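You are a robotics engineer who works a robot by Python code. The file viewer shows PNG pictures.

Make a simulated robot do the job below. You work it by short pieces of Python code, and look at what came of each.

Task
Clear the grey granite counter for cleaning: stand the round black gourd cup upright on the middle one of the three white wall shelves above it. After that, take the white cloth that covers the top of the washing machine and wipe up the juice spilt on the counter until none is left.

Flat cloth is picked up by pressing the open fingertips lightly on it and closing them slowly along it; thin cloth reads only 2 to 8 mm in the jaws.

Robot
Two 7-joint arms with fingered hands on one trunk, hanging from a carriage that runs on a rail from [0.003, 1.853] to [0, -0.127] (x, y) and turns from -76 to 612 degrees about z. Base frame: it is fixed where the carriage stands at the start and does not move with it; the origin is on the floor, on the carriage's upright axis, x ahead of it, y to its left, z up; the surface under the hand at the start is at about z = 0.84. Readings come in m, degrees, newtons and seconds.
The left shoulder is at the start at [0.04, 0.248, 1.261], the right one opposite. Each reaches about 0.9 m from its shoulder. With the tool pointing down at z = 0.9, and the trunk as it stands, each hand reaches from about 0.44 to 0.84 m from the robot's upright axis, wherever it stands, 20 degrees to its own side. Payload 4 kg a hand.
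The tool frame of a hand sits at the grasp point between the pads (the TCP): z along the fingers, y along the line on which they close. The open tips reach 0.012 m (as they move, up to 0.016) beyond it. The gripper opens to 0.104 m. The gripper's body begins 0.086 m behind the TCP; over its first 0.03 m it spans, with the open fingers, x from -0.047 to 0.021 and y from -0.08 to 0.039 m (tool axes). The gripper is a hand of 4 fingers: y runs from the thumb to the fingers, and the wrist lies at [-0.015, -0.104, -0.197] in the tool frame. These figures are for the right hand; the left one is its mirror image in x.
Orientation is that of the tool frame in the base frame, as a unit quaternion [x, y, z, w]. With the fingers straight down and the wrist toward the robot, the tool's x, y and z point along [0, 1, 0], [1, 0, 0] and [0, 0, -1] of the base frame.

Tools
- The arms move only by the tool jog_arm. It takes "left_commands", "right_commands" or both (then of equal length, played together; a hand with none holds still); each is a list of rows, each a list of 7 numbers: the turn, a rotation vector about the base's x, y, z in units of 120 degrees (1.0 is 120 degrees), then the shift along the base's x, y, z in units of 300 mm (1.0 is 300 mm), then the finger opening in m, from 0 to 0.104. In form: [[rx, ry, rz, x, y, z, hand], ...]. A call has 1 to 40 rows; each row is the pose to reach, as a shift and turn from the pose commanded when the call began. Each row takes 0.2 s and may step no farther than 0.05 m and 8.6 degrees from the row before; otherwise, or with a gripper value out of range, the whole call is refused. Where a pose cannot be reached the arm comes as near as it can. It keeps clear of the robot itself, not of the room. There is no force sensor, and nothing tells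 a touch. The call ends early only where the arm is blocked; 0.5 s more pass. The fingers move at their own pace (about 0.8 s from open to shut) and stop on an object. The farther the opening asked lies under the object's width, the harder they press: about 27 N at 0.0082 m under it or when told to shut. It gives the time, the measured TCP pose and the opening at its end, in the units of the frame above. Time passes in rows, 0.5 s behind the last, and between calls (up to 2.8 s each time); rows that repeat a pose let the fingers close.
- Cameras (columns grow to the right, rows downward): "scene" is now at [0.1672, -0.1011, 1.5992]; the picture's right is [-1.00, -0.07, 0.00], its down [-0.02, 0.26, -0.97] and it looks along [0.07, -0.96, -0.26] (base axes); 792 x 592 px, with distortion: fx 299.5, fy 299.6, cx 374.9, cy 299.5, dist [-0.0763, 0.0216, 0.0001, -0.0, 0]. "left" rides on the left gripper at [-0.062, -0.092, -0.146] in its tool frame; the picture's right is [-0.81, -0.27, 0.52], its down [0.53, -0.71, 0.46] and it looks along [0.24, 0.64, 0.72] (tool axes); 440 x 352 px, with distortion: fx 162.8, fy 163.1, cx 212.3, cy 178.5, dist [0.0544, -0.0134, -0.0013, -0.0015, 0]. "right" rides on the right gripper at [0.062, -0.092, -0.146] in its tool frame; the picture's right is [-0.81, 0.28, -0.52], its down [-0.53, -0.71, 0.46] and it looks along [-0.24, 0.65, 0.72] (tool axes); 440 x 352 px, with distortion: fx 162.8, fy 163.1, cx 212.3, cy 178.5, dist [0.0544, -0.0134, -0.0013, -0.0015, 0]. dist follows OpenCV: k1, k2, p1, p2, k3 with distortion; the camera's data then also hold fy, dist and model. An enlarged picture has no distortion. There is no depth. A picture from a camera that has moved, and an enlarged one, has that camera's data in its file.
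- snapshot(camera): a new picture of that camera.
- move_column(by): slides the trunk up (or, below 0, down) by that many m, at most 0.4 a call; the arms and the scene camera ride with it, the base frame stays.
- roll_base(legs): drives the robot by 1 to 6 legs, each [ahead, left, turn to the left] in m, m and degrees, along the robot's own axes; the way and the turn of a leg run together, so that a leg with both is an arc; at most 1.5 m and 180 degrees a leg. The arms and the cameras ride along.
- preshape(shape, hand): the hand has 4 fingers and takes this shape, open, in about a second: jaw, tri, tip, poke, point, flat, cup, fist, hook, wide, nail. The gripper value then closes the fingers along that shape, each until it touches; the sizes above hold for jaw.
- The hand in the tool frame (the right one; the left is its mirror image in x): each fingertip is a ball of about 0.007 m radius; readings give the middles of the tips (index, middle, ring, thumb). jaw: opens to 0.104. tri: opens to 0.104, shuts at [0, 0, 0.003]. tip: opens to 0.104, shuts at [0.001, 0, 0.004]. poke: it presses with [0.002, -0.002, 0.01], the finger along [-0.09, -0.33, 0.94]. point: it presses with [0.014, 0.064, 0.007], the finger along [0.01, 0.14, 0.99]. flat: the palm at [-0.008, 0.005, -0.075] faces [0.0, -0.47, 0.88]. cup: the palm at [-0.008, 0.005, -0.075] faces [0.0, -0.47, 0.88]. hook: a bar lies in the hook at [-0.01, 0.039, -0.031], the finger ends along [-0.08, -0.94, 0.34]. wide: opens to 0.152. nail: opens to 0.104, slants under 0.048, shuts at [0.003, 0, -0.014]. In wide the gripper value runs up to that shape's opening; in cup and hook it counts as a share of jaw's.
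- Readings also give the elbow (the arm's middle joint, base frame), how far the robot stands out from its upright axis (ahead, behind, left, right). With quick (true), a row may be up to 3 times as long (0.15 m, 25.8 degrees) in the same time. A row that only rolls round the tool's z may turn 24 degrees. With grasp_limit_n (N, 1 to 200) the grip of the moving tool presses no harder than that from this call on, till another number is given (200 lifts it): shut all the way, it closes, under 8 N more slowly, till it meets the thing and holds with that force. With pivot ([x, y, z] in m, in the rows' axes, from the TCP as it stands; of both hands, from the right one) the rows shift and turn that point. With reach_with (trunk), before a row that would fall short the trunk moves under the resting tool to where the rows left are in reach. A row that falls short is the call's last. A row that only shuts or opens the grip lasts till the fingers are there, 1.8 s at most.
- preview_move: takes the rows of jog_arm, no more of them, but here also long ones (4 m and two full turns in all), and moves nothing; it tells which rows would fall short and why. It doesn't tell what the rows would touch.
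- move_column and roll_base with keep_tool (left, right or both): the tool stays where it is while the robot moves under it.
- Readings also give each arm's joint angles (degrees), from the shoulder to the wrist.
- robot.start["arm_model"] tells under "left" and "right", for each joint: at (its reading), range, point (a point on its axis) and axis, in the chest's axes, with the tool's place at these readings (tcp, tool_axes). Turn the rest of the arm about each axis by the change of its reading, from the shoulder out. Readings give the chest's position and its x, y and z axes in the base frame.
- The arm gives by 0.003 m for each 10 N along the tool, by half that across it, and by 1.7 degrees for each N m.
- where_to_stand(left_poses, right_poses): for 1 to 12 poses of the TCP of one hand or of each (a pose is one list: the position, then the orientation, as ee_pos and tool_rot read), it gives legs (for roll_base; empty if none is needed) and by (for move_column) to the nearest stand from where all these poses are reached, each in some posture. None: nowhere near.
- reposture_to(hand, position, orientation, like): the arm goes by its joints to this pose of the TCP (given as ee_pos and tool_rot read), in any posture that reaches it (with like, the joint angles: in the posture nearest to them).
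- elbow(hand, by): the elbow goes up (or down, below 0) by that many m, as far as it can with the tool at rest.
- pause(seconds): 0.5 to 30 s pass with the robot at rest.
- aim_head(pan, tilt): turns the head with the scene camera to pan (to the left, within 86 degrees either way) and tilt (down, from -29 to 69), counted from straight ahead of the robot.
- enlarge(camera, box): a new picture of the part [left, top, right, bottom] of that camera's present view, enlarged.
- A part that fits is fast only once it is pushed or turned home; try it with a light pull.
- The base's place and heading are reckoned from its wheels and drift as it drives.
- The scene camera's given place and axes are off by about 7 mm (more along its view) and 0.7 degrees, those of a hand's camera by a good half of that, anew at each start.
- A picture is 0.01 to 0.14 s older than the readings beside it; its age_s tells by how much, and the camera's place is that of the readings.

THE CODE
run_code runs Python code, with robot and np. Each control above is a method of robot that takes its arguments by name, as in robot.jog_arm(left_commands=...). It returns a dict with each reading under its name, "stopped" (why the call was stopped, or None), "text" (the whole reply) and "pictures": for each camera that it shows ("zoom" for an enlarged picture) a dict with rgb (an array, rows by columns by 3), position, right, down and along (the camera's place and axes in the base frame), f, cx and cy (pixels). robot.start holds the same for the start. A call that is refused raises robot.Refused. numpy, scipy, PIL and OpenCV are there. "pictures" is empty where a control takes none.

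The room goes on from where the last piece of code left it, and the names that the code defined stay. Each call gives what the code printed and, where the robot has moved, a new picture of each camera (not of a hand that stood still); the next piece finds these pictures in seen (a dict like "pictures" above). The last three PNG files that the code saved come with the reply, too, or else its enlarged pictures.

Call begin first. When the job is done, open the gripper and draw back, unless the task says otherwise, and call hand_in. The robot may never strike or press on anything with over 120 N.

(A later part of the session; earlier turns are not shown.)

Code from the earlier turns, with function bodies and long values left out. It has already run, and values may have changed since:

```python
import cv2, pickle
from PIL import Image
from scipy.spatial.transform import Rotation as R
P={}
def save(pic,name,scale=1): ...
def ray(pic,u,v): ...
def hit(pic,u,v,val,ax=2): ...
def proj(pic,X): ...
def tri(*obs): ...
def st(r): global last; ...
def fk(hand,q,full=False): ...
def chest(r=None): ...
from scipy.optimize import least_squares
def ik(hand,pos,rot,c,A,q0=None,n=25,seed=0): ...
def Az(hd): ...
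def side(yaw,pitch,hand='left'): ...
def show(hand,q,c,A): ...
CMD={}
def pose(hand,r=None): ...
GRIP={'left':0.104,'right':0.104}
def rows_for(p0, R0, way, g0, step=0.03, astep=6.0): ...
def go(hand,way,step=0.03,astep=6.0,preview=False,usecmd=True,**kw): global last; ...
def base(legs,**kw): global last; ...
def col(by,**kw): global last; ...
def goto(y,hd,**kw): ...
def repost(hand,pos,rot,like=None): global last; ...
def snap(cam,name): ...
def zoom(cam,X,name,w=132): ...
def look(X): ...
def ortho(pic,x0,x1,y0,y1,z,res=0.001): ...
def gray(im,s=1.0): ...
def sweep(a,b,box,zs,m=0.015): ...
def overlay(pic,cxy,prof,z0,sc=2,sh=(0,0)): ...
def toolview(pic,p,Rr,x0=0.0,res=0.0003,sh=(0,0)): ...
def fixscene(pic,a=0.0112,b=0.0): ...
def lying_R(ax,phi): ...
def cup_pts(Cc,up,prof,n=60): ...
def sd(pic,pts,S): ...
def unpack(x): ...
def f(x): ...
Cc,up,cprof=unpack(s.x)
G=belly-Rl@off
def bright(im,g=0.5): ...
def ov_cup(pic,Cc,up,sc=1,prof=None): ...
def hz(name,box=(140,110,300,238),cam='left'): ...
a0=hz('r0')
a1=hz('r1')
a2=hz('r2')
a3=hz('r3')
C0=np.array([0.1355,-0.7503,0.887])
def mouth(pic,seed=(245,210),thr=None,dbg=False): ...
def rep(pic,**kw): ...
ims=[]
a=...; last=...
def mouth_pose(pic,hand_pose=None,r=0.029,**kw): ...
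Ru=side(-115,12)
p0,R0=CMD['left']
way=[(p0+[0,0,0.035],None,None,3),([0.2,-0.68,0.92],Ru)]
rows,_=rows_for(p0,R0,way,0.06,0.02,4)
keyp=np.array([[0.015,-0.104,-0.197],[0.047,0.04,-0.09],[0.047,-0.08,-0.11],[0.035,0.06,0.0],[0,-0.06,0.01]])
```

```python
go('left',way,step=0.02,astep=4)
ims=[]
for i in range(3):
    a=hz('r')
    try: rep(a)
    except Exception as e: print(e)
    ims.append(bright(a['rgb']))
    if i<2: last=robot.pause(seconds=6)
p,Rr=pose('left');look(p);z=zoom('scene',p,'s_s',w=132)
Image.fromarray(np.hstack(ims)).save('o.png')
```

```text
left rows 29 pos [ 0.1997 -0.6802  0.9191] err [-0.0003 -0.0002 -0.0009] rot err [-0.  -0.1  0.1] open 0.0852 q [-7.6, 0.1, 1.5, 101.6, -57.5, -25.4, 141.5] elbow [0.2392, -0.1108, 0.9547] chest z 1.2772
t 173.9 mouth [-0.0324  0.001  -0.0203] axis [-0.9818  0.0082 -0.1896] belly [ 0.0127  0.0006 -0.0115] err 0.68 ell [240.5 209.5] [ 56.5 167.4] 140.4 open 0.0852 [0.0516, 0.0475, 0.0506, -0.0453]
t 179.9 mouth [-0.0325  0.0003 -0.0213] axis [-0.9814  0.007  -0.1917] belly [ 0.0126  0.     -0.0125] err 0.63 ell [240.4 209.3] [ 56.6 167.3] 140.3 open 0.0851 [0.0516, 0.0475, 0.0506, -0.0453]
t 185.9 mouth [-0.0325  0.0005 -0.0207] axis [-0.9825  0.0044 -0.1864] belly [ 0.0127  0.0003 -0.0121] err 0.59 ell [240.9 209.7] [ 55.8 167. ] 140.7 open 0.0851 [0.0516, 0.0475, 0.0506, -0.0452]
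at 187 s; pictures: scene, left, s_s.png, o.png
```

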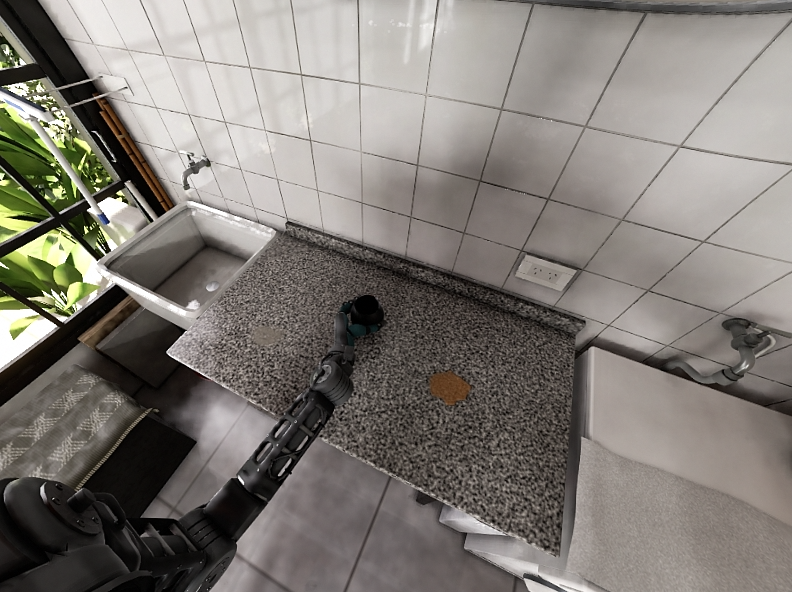

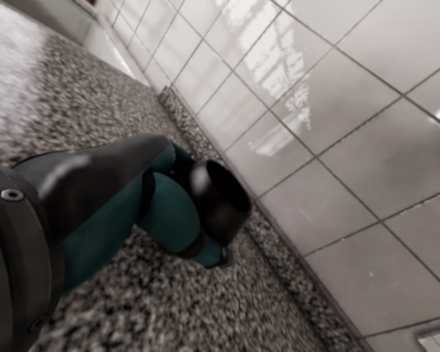

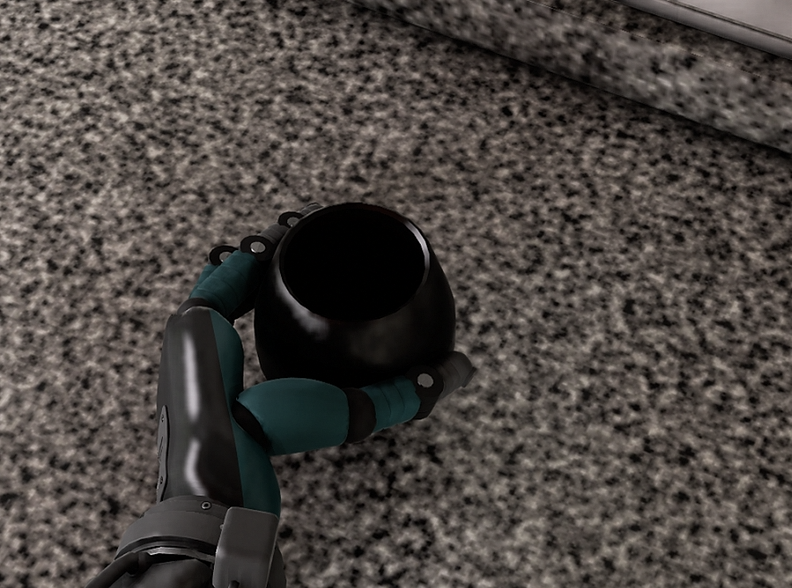

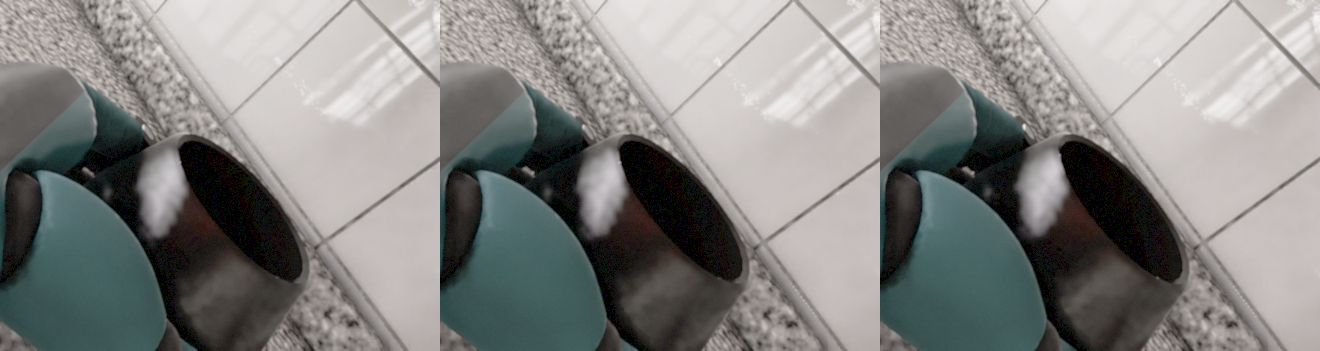

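```python
p0,R0=CMD['left'];apu=np.array([R0[0,2],R0[1,2],0]);apu/=np.linalg.norm(apu)
b0=hz('r')
p1=p0-[0,0,0.01]
way=[(p1,)]+[(p1-0.03*apu+[0,0,0.02],),(p1,),(p1,)]*3+[(p1+0.03*R0[:,1],),(p1,),(p1,)]*2+[(p0,)]
go('left',way,step=0.04)
b1=hz('r');rep(b1)
Image.fromarray(np.hstack([bright(b0['rgb']),bright(b1['rgb']),np.clip(np.abs(bright(b0['rgb']).astype(int)-bright(b1['rgb']))*3,0,255).astype(np.uint8)])).save('o.png')
```

```text
left rows 17 pos [ 0.1981 -0.6809  0.9198] err [-0.0019 -0.0009 -0.0002] rot err [-0.  -0.1  0.1] open 0.0857 q [-7.5, 5.5, -2.5, 101.9, -57.7, -29.8, 146.8] elbow [0.2685, -0.1151, 0.9523] chest z 1.2767
t 190.8 mouth [-0.033   0.0015 -0.0207] axis [-0.9828  0.0067 -0.1848] belly [ 0.0122  0.0011 -0.0122] err 0.62 ell [240.4 209.7] [ 55.6 167.5] 140.7 open 0.0857 [0.0516, 0.0475, 0.0506, -0.0452]
at 191 s; pictures: scene, o.png
```

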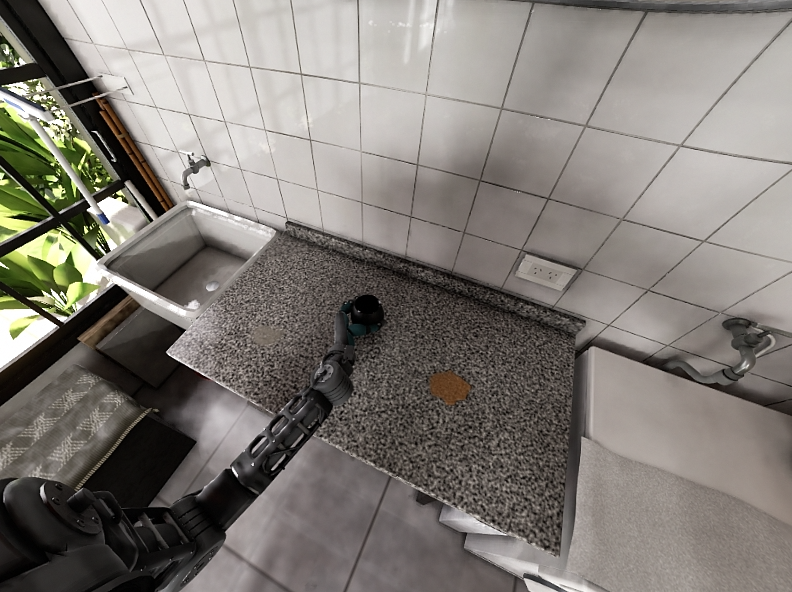

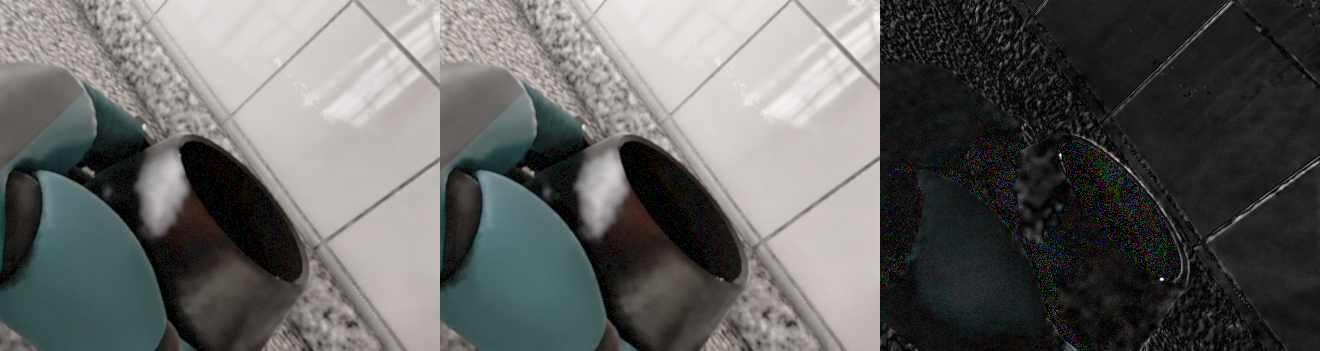

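```python
p,Rr=pose('left');z=zoom('scene',p,'s_s',w=132)
X,e=tri((b1,243,210),(fixscene(P['s_s']),355,261));print('rim',X,e,Rr.T@(X-p))
def held():
    ok=last['left_opening']>0.08;print('opening',last['left_opening']);assert ok,'cup lost'
go('left',[(p0+[0,0,0.03],side(-100,12))],step=0.02,astep=4);held()
goto(0.15,-100);held()
col(0.36);held()
c,A=chest();hd=last['robot x, y, heading'][2]
p,Rr=pose('left');print(p,A.T@(p-c))
tgt=c+A@np.array([0.63,0.34,0.385]);midp=c+A@np.array([0.65,0.33,0.05])
way=[(midp,side(hd+8,12)),(tgt,side(hd+15,12))]
print(midp,tgt);print(go('left',way,step=0.022,preview=True))
s=ik('left',tgt,side(hd+15,12),c,A,q0=last['left_joint angles'],n=3);show('left',s[0],c,A)
robot.aim_head(pan=20,tilt=25)
b2=hz('r');Image.fromarray(np.hstack([bright(b1['rgb']),bright(b2['rgb'])])).save('o.png')
```

```text
rim [ 0.2048 -0.6706  0.9551] [0.0007, 0.0007] [-0.032   0.0018 -0.0193]
left rows 4 pos [ 0.1988 -0.6795  0.9511] err [-0.0012  0.0005  0.0011] rot err [-0.   0.   0.1] open 0.0857 q [-3.2, 2.2, -8.4, 102.6, -67.6, -50.1, 152.1] elbow [0.243, -0.1371, 0.949] chest z 1.2773
opening 0.0857
base None [-0.0002, 0.1493, -100.4] [0.0002, 0.1493, 1.2777] head pan, tilt: [35.3, 52.2]
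opening 0.0857
col None [0.0002, 0.1515, 1.6369] [-0.759, 0.004]
opening 0.0858
[ 0.1964 -0.4923  1.3093] [ 0.5979  0.3092 -0.3275]
[ 0.2075 -0.5474  1.6868] [ 0.2209 -0.5296  2.0218]
every row is in reach
left fingertips at the last pose, as now bent (base frame): [[0.273, -0.531, 2.028], [0.268, -0.527, 2.01], [0.272, -0.519, 1.997], [0.177, -0.536, 2.021]]
[ 99. -10.   4.  68. -62. -91.  94.] elbow [ 0.128 -0.23   1.715] wrist [ 0.101 -0.343  2.048]
at 200 s; pictures: scene, right, left, s_s.png, o.png
```

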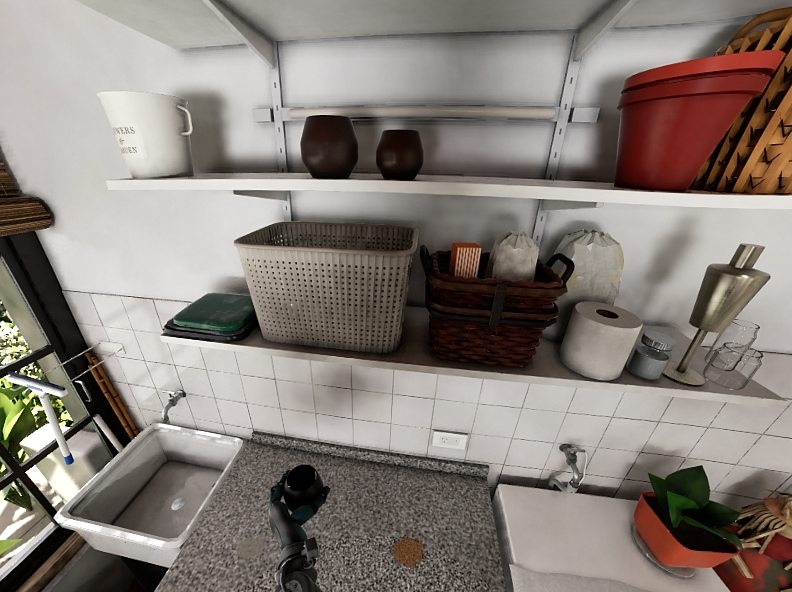

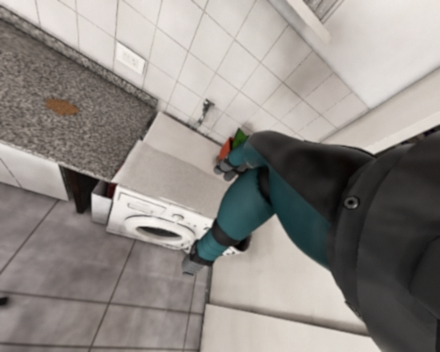

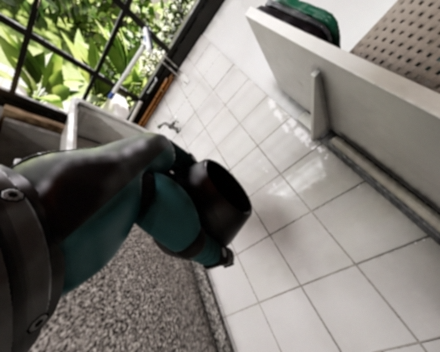

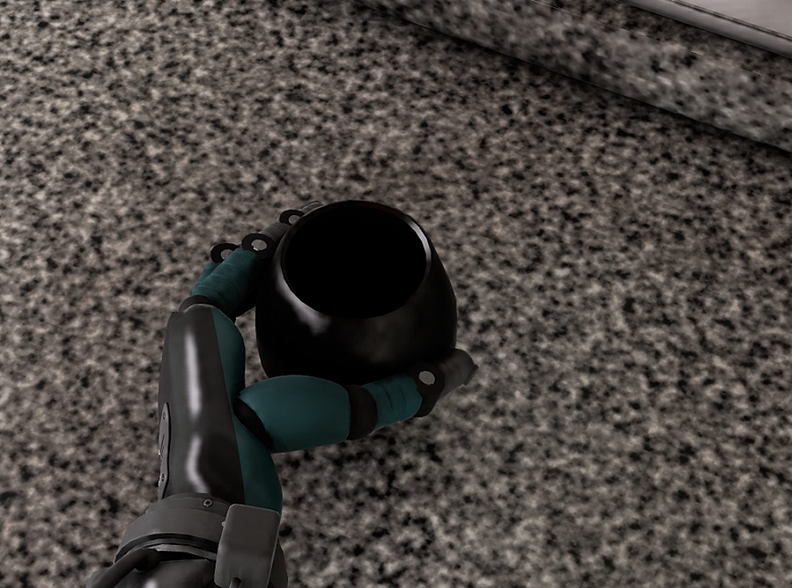

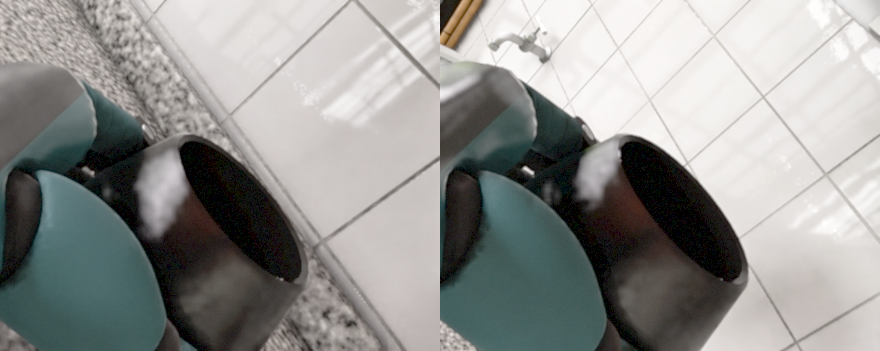

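```python
goto(0.24,-128);held()
c,A=chest();hd=last['robot x, y, heading'][2]
tgt=c+A@np.array([0.64,0.33,0.385]);midp=c+A@np.array([0.65,0.33,0.05])
way=[(midp,side(hd+8,11.5)),(tgt,side(hd+15,11.5))]
print(midp,tgt);t=go('left',way,step=0.022,preview=True);print(t)
assert 'every row' in t
go('left',way[:1],step=0.022);held()
go('left',way[1:],step=0.02);held()
robot.aim_head(pan=35,tilt=3)
b2=hz('r');Image.fromarray(np.hstack([bright(b1['rgb']),bright(b2['rgb'])])).save('o.png')
```

```text
base None [0.0013, 0.2381, -128.3] [0.0006, 0.2371, 1.6371] head pan, tilt: [19.9, 25.1]
opening 0.0858
[-0.1413 -0.4779  1.687 ] [-0.135  -0.4701  2.022 ]
every row is in reach
left fingertips at the last pose, as now bent (base frame): [[-0.089, -0.497, 2.027], [-0.092, -0.493, 2.01], [-0.085, -0.487, 1.996], [-0.177, -0.457, 2.021]]
left rows 18 pos [-0.1423 -0.4799  1.6859] err [-0.001  -0.002  -0.0011] rot err [ 0.2 -0.1 -0.2] open 0.0858 q [45.1, 12.6, -15.6, 109.6, -39.2, -92.8, 116.0] elbow [0.0687, -0.1791, 1.4317] chest z 1.6367
opening 0.0858
left rows 17 pos [-0.134  -0.4708  2.0221] err [ 0.001  -0.0007  0.0001] rot err [ 0.1  0.3 -0. ] open 0.0858 q [100.6, 3.0, -16.3, 64.9, -40.9, -99.8, 104.3] elbow [-0.0169, -0.1974, 1.7258] chest z 1.637
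opening 0.0858
at 212 s; pictures: scene, right, left, o.png
```

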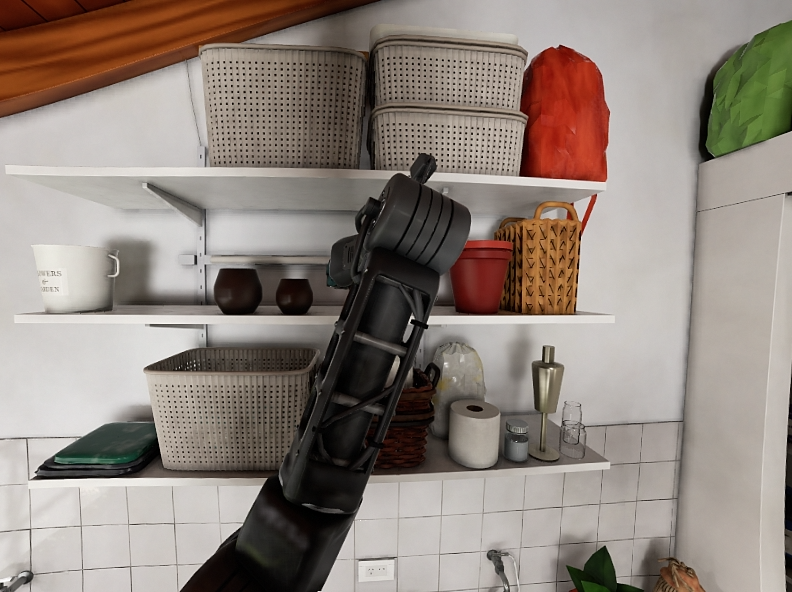

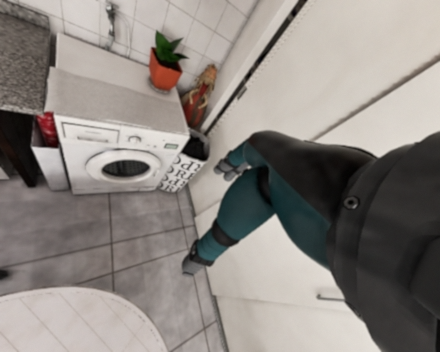

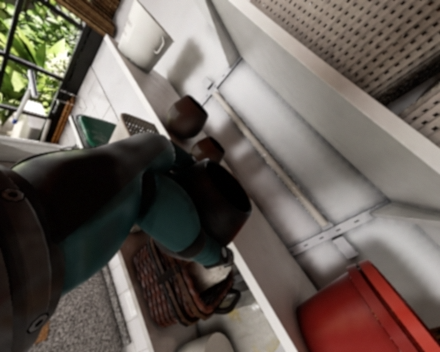

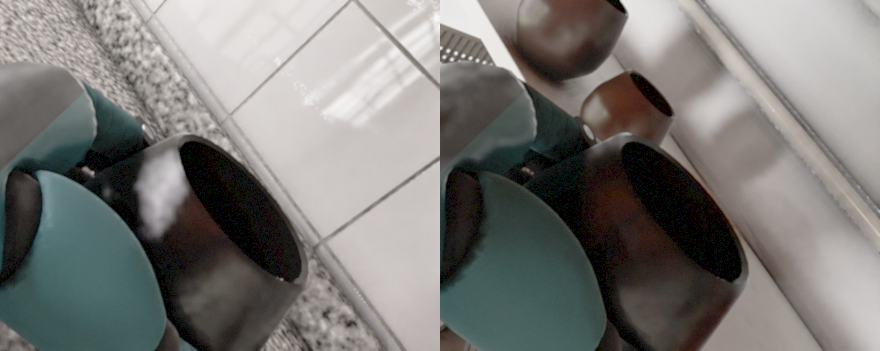

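```python
s1=fixscene(zoom('scene',[0.05,-0.64,1.93],'t_s1',w=132))
goto(0.12,-128.3);held()
print(pose('left')[0])
s2=fixscene(zoom('scene',[0.05,-0.64,1.93],'t_s2',w=132))
h2=zoom('left',[-0.22,-0.64,1.93],'t_l2',w=140)
for pic in (s1,s2,h2): print(pic['position'],proj(pic,[[0.1,-0.64,1.928],[0.0,-0.64,1.928],[-0.2,-0.64,1.928],[-0.3,-0.64,1.928]]))
```

```text
base None [0.001, 0.12, -128.3] [-0.0001, 0.1203, 1.637] head pan, tilt: [35.1, 2.9]
opening 0.0858
[-0.1349 -0.5887  2.0223]
[-0.1036  0.0127  1.9972] [[ 247.9199  305.8833]
 [ 524.6047  304.1251]
 [1061.5363  300.713 ]
 [1322.1055  299.0571]]
[-0.1042 -0.1045  1.9972] [[ 214.6321  305.9198]
 [ 551.0846  303.3126]
 [1199.7766  298.2857]
 [1512.5902  295.8617]]
[-0.1689 -0.433   2.1129] [[ -36.6258 -316.5569]
 [  24.179  -197.5524]
 [ 195.7279  138.1956]
 [ 322.3121  385.9405]]
at 213 s; pictures: scene, right, left, t_s1.png, t_s2.png, t_l2.png
```

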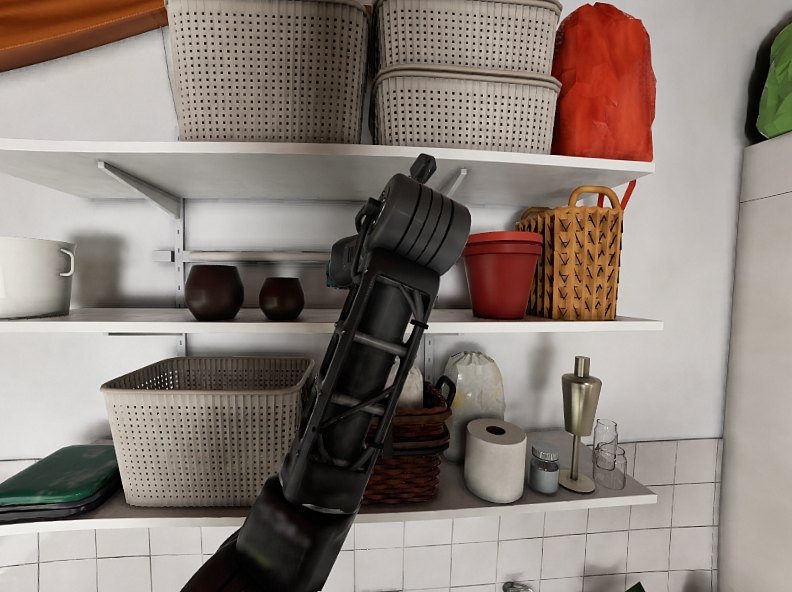

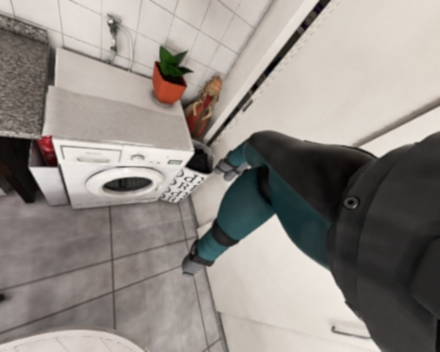

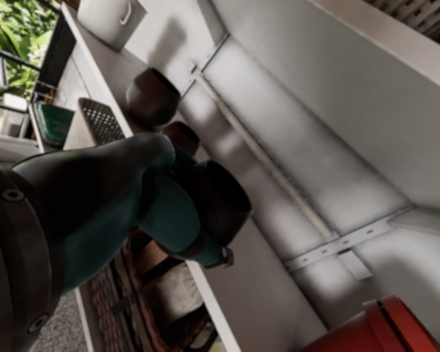

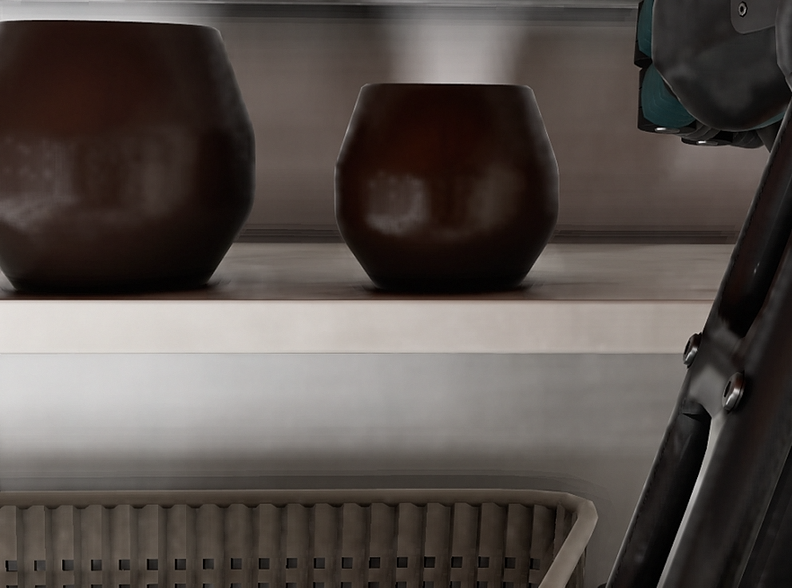

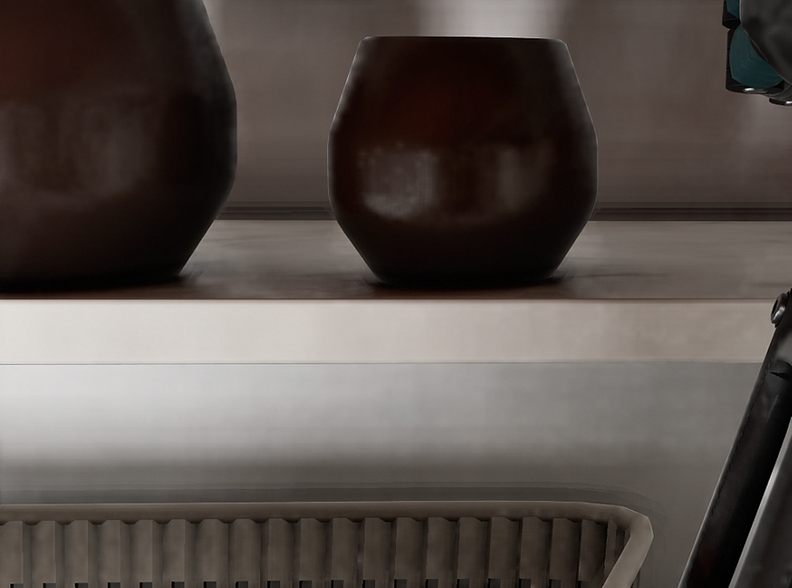

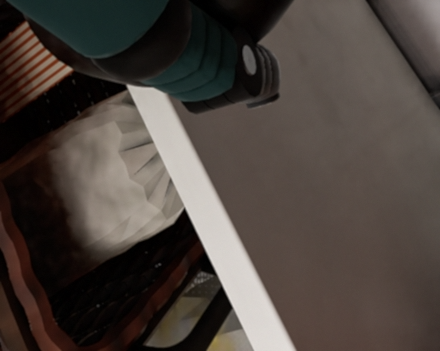

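```python
goto(-0.01,-128.3);held()
p,Rr=pose('left');Rp=side(-113,11)
go('left',[([-0.14,-0.75,2.015],Rp),([-0.14,-0.75,1.992],None,None,3)],step=0.015);held()
b3=hz('r');rep(b3)
z=zoom('left',[-0.14,-0.74,1.95],'u_l',w=200)
z=zoom('scene',[-0.14,-0.74,1.95],'u_s',w=160)
```

```text
base None [-0.0033, -0.0075, -128.1] [-0.0013, -0.0082, 1.6372] head pan, tilt: [35.1, 2.9]
opening 0.0858
left rows 6 pos [-0.14   -0.7527  1.9912] err [ 0.     -0.0027 -0.0008] rot err [-0.1  0.1  0.1] open 0.0858 q [96.3, 4.4, -15.6, 65.0, -41.2, -95.9, 107.1] elbow [-0.01, -0.4552, 1.7017] chest z 1.6372
opening 0.0858
t 216.3 mouth [-0.0332 -0.0004 -0.0216] axis [-0.9837  0.0275 -0.1777] belly [ 0.0121 -0.0017 -0.0134] err 0.55 ell [241.8 210.4] [ 52.7 169.7] 139.9 open 0.0858 [0.0516, 0.0471, 0.0506, -0.0442]
at 216 s; pictures: scene, right, left, u_l.png, u_s.png
```

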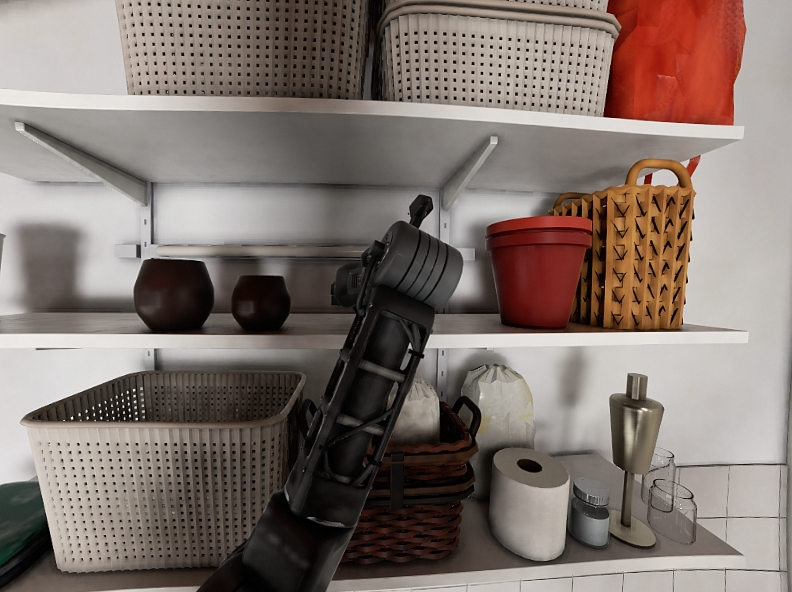

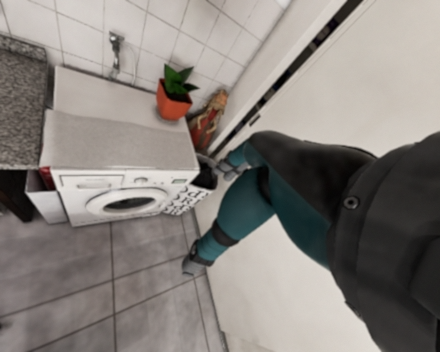

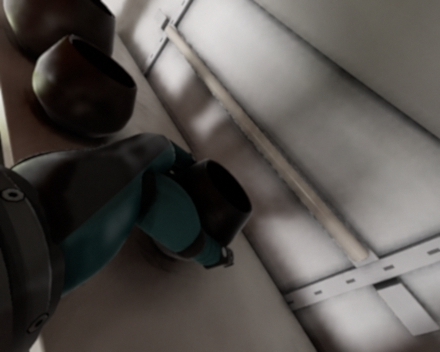

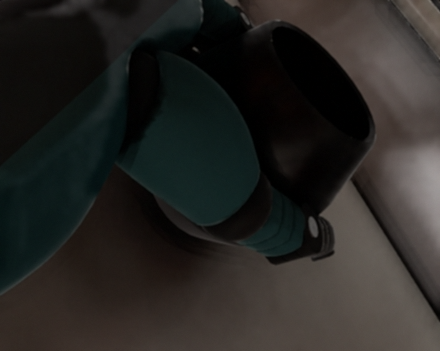

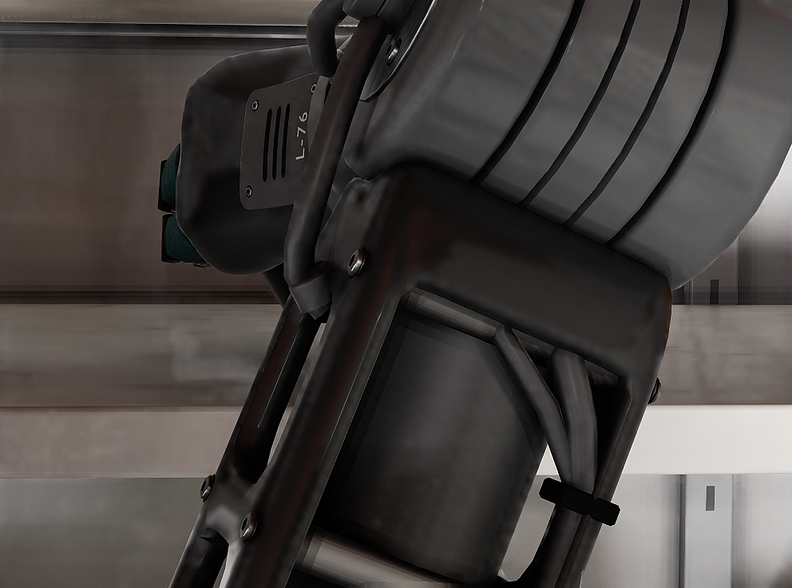

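```python
ims=[bright(b3['rgb'])]
for zc in (1.986,1.983,1.980,1.977):
    go('left',[([-0.14,-0.75,zc],None,None,2)])
    a=hz('r');rep(a);ims.append(bright(a['rgb']))
    if last['left_ee_pos'][2]-zc>0.0015: break
while len(ims)<6: ims.append(ims[-1]*0)
Image.fromarray(np.vstack([np.hstack(ims[:3]),np.hstack(ims[3:])])).save('o.png')
```

```text
left rows 2 pos [-0.1398 -0.75    1.9867] err [0.0002 0.     0.0007] rot err [0.1 0.  0.1] open 0.0858 q [95.3, 4.5, -15.6, 66.2, -41.3, -96.1, 107.1] elbow [-0.0127, -0.4584, 1.6963] chest z 1.6372
t 216.9 mouth [-0.0326 -0.0008 -0.0192] axis [-0.9828  0.025  -0.1828] belly [ 0.0126 -0.0019 -0.0108] err 0.68 ell [241.7 210.3] [ 53.1 170.4] 140.0 open 0.0858 [0.0516, 0.0471, 0.0506, -0.0442]
left rows 2 pos [-0.1397 -0.751   1.9834] err [ 0.0003 -0.001   0.0004] rot err [0.1 0.  0.1] open 0.0858 q [94.7, 4.6, -15.6, 66.9, -41.3, -96.2, 107.1] elbow [-0.0138, -0.4572, 1.6906] chest z 1.6372
t 217.8 mouth [-0.0341 -0.     -0.0204] axis [-0.9838  0.0242 -0.1776] belly [ 0.0112 -0.0012 -0.0122] err 0.63 ell [241.7 210.3] [ 52.4 169.9] 140.1 open 0.0858 [0.0516, 0.0471, 0.0506, -0.0442]
left rows 2 pos [-0.1411 -0.7516  1.9808] err [-0.0011 -0.0016  0.0008] rot err [0.1 0.  0.1] open 0.0858 q [94.3, 4.7, -15.6, 67.2, -41.3, -96.2, 107.1] elbow [-0.0151, -0.4586, 1.6916] chest z 1.6372
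t 218.4 mouth [-0.0339  0.     -0.0194] axis [-0.9835  0.0274 -0.1789] belly [ 0.0114 -0.0012 -0.0112] err 0.67 ell [241.7 210.3] [ 52.6 170.1] 140.0 open 0.0858 [0.0516, 0.0471, 0.0506, -0.0442]
left rows 2 pos [-0.1399 -0.753   1.9783] err [ 0.0001 -0.003   0.0013] rot err [-0.1 -0.   0.1] open 0.0858 q [93.7, 4.7, -15.7, 68.0, -41.5, -96.3, 107.1] elbow [-0.0141, -0.4588, 1.6884] chest z 1.6376
t 219.1 mouth [-0.0337 -0.0001 -0.0214] axis [-0.9834  0.0217 -0.1801] belly [ 0.0116 -0.0011 -0.0131] err 0.60 ell [242.6 210.1] [ 52.7 170.2] 140.3 open 0.0858 [0.0516, 0.0471, 0.0506, -0.0442]
at 219 s; pictures: scene, left, o.png
```

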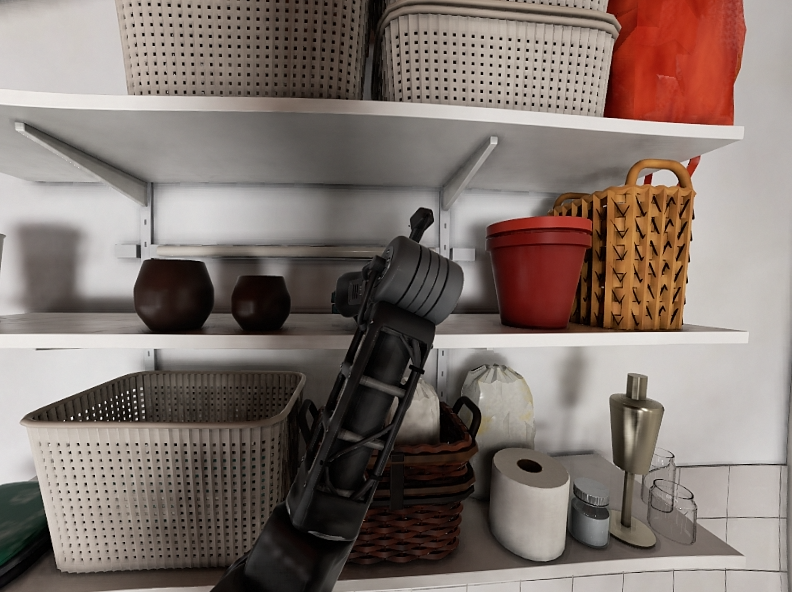

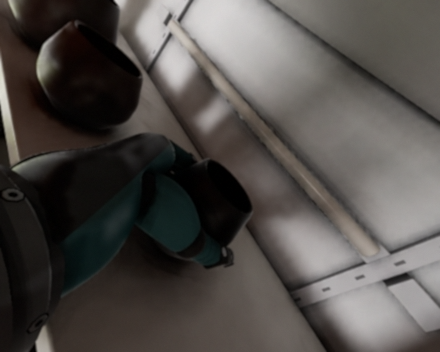

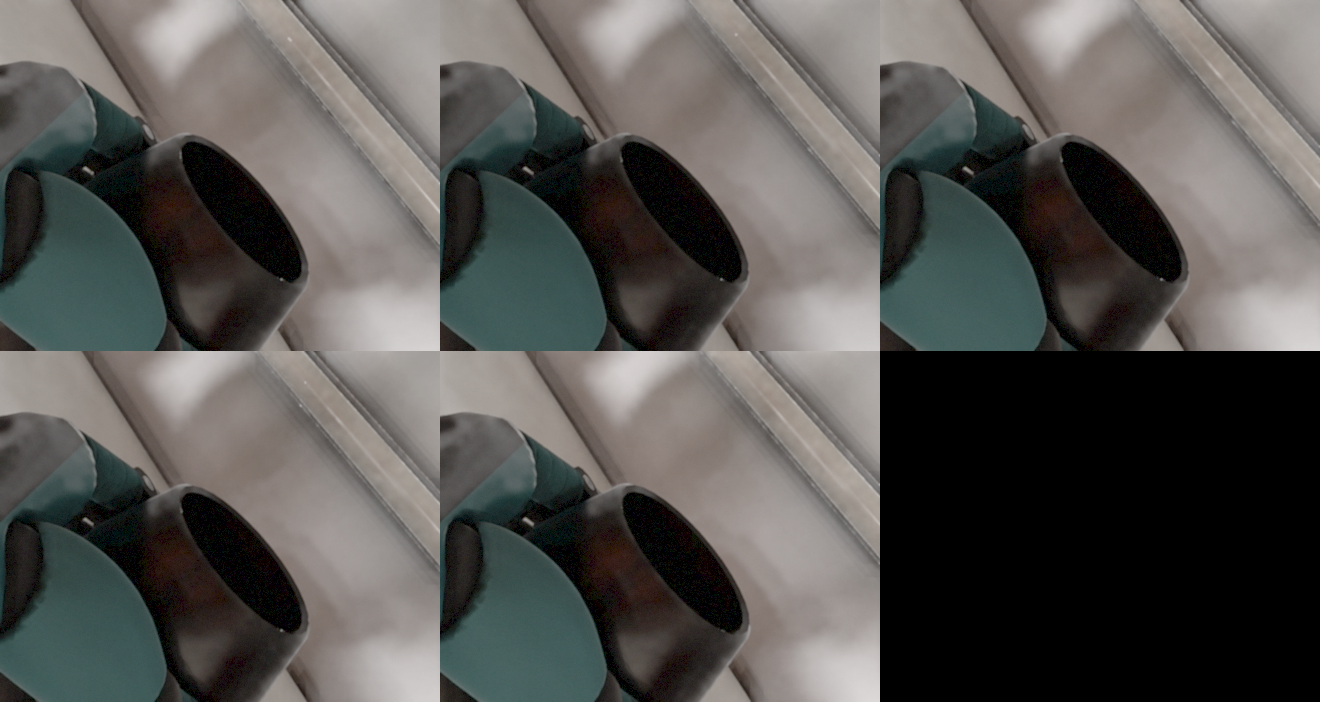

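```python
go('left',[([-0.14,-0.75,1.975],None,None,2)])
a=hz('r');rep(a)
Image.fromarray(np.hstack([ims[3],bright(a['rgb']),np.clip(np.abs(ims[3].astype(int)-bright(a['rgb']))*3,0,255).astype(np.uint8)])).save('o.png')
```

```text
left rows 2 pos [-0.1411 -0.7523  1.9764] err [-0.0011 -0.0023  0.0014] rot err [-0.2 -0.   0.2] open 0.0858 q [93.5, 4.8, -15.7, 68.2, -41.5, -96.4, 107.0] elbow [-0.0143, -0.4573, 1.6864] chest z 1.6376
t 219.7 mouth [-0.0345 -0.0003 -0.0216] axis [-0.9828  0.0143 -0.1839] belly [ 0.0107 -0.0009 -0.0132] err 0.57 ell [243.8 209.5] [ 54.3 171.2] 140.3 open 0.0858 [0.0517, 0.0471, 0.0506, -0.0451]
at 220 s; pictures: scene, o.png
```

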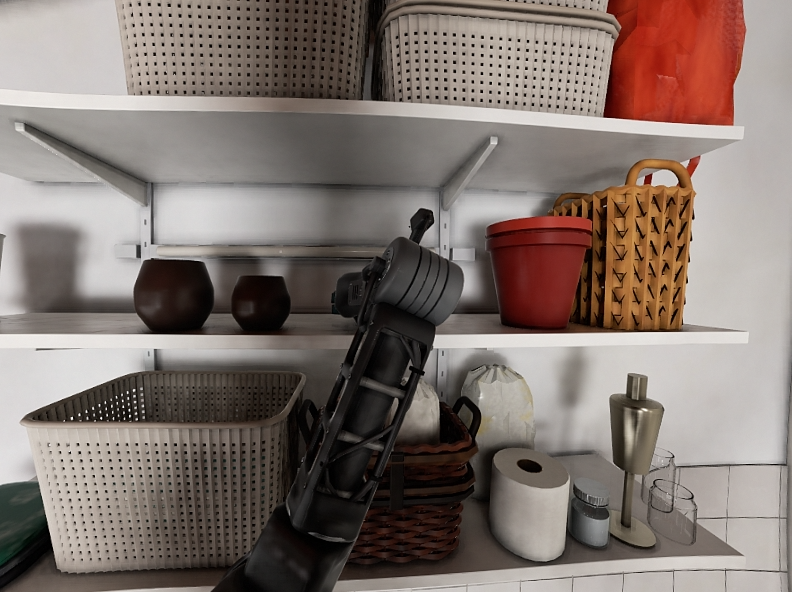

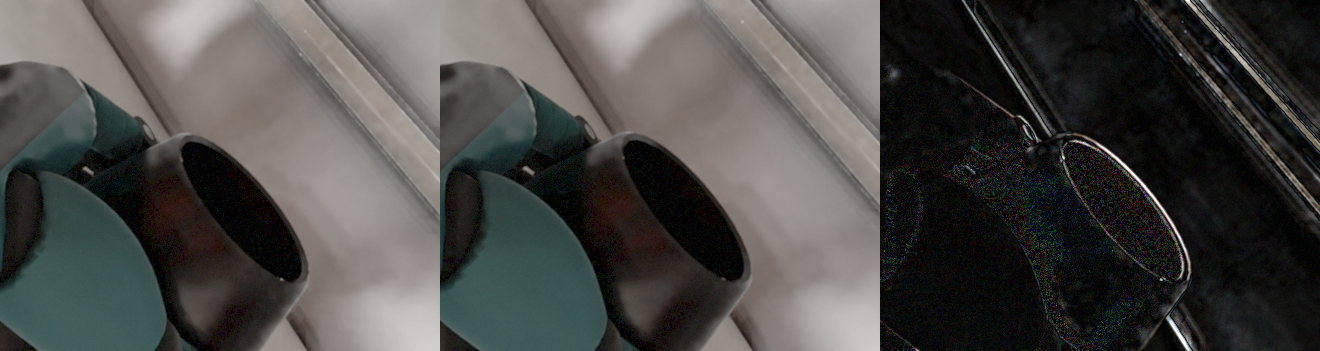

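```python
go('left',[([-0.14,-0.75,1.976],None,0.08,2),(None,None,0.10,5),(None,None,0.135,5),(None,None,0.135,2)])
print(last['left_fingertips'])
a=hz('r');rep(a);Image.fromarray(bright(a['rgb'])).save('o.png')
```

```text
left rows 14 pos [-0.1405 -0.7525  1.9763] err [-0.0005 -0.0025  0.0003] rot err [0.1 0.  0.1] open 0.1339 q [93.5, 4.8, -15.6, 68.1, -41.4, -96.4, 107.1] elbow [-0.0143, -0.4573, 1.6864] chest z 1.6375
[[-0.0066, 0.0739, -0.0073], [0.0107, 0.0743, -0.0058], [0.0291, 0.0746, -0.0111], [-0.0011, -0.0761, -0.0072]]
t 223.7 mouth [-0.0351 -0.0045 -0.02  ] axis [-0.9832  0.0018 -0.1827] belly [ 0.0101 -0.0046 -0.0116] err 0.57 ell [250.3 217.5] [ 55.8 173.2] 141.5 open 0.1339 [0.0739, 0.0743, 0.0746, -0.0761]
at 224 s; pictures: scene, left, o.png
```

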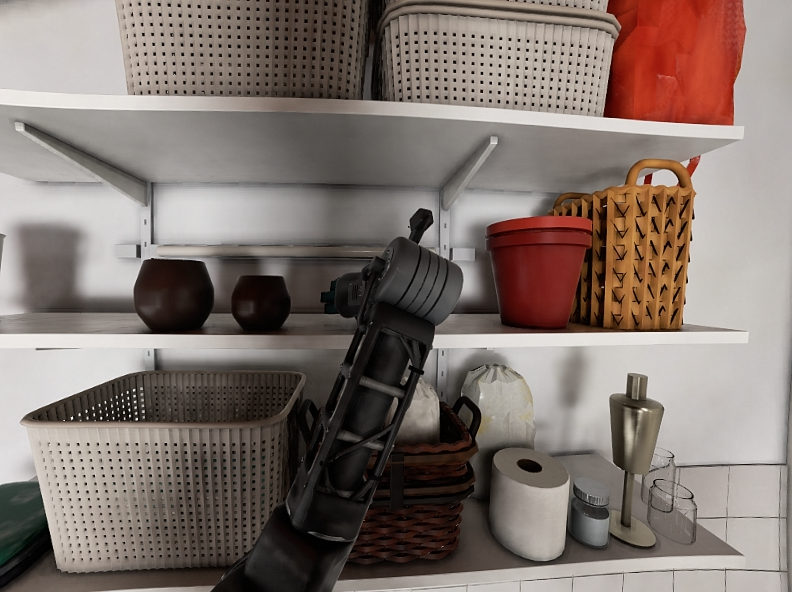

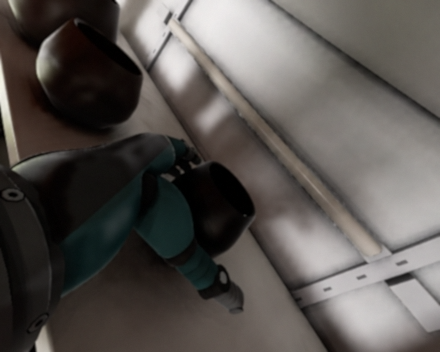

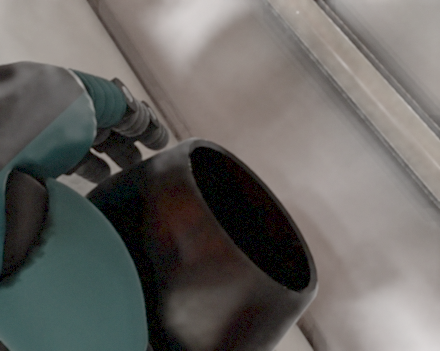

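```python
p0,R0=CMD['left'];apu=np.array([R0[0,2],R0[1,2],0]);apu/=np.linalg.norm(apu)
go('left',[(p0-0.07*apu+[0,0,0.012],)],step=0.012)
goto(0.22,-128.1)
c,A=chest();hd=last['robot x, y, heading'][2]
go('left',[(c+A@np.array([0.6,0.36,0.0]),side(hd+5,12),0.104),(c+A@np.array([0.5,0.38,-0.2]),side(hd-10,20))],step=0.04)
robot.aim_head(pan=35,tilt=5)
z=zoom('scene',[-0.1,-0.74,1.97],'v_s',w=260)
```

```text
left rows 6 pos [-0.1137 -0.6862  1.989 ] err [-0.0011 -0.0006  0.001 ] rot err [0.1 0.  0.1] open 0.1339 q [92.0, 5.3, -16.9, 81.9, -42.4, -106.3, 99.9] elbow [-0.0116, -0.4595, 1.6821] chest z 1.6404
base None [0.0006, 0.22, -128.3] [-0.0007, 0.2184, 1.639] head pan, tilt: [35.1, 2.9]
left rows 15 pos [-0.0099 -0.4085  1.4385] err [ 0.0009  0.001  -0.0005] rot err [ 0.1  0.2 -0. ] open 0.1041 q [-17.9, 24.6, 6.2, 138.2, -21.3, -61.6, 122.7] elbow [0.316, -0.0059, 1.3509] chest z 1.6391
at 232 s; pictures: scene, right, left, v_s.png
```

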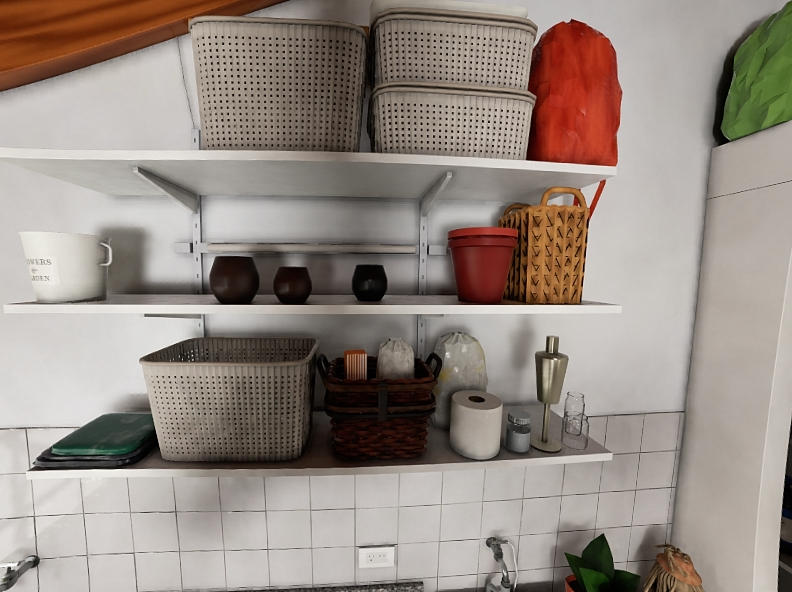

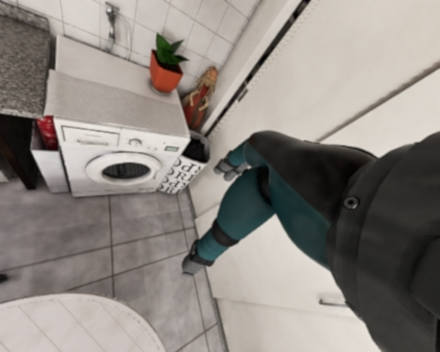

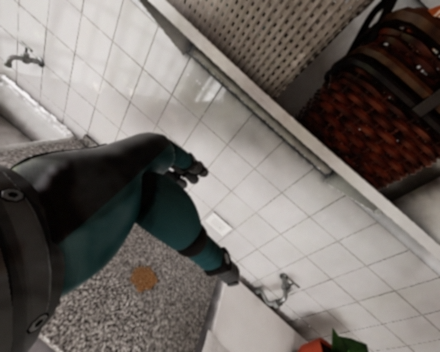

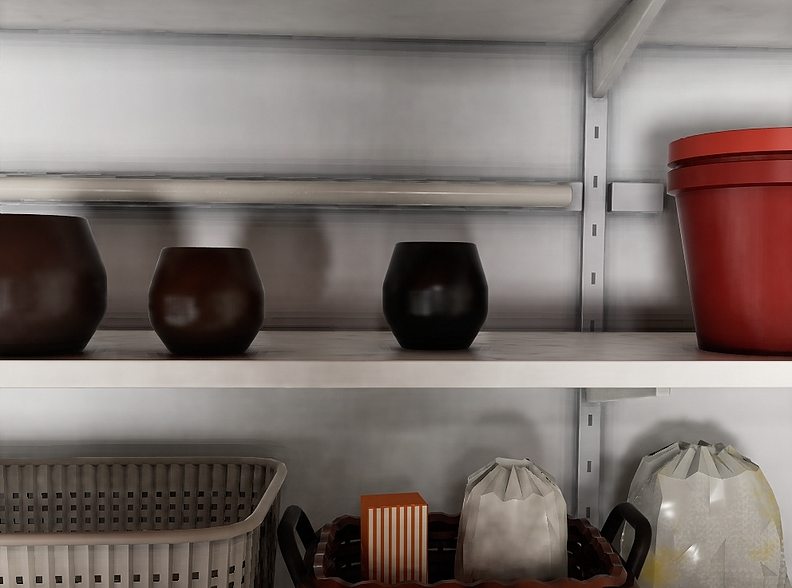

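```python
goto(0.22,-100)
col(-0.25)
goto(0.0,-100)
last=robot.preshape(shape='jaw',hand='left');GRIP['left']=0.104
print(pose('left')[0],pose('right')[0])
look([-0.55,-0.52,0.87])
w1=fixscene(zoom('scene',[-0.58,-0.52,0.87],'w_cloth',w=330))
look([-0.04,-0.6,0.84])
w2=fixscene(zoom('scene',[-0.04,-0.6,0.84],'w_juice',w=132))
look([0.46,-0.53,0.84])
w3=fixscene(zoom('scene',[0.46,-0.53,0.84],'w_patch',w=132))
```

```text
base None [-0.0011, 0.2193, -100.2] [0.0009, 0.2187, 1.6404] head pan, tilt: [35.1, 5.0]
col None [0.0011, 0.2189, 1.3923] [-0.512, 0.251]
base None [-0.0005, 0.0014, -100.2] [0.0002, 0.0032, 1.3913] head pan, tilt: [35.1, 5.0]
[ 0.2828 -0.5573  1.1891] [-0.5286 -0.2536  1.1556]
at 245 s; pictures: scene, right, left, w_cloth.png, w_juice.png, w_patch.png
```

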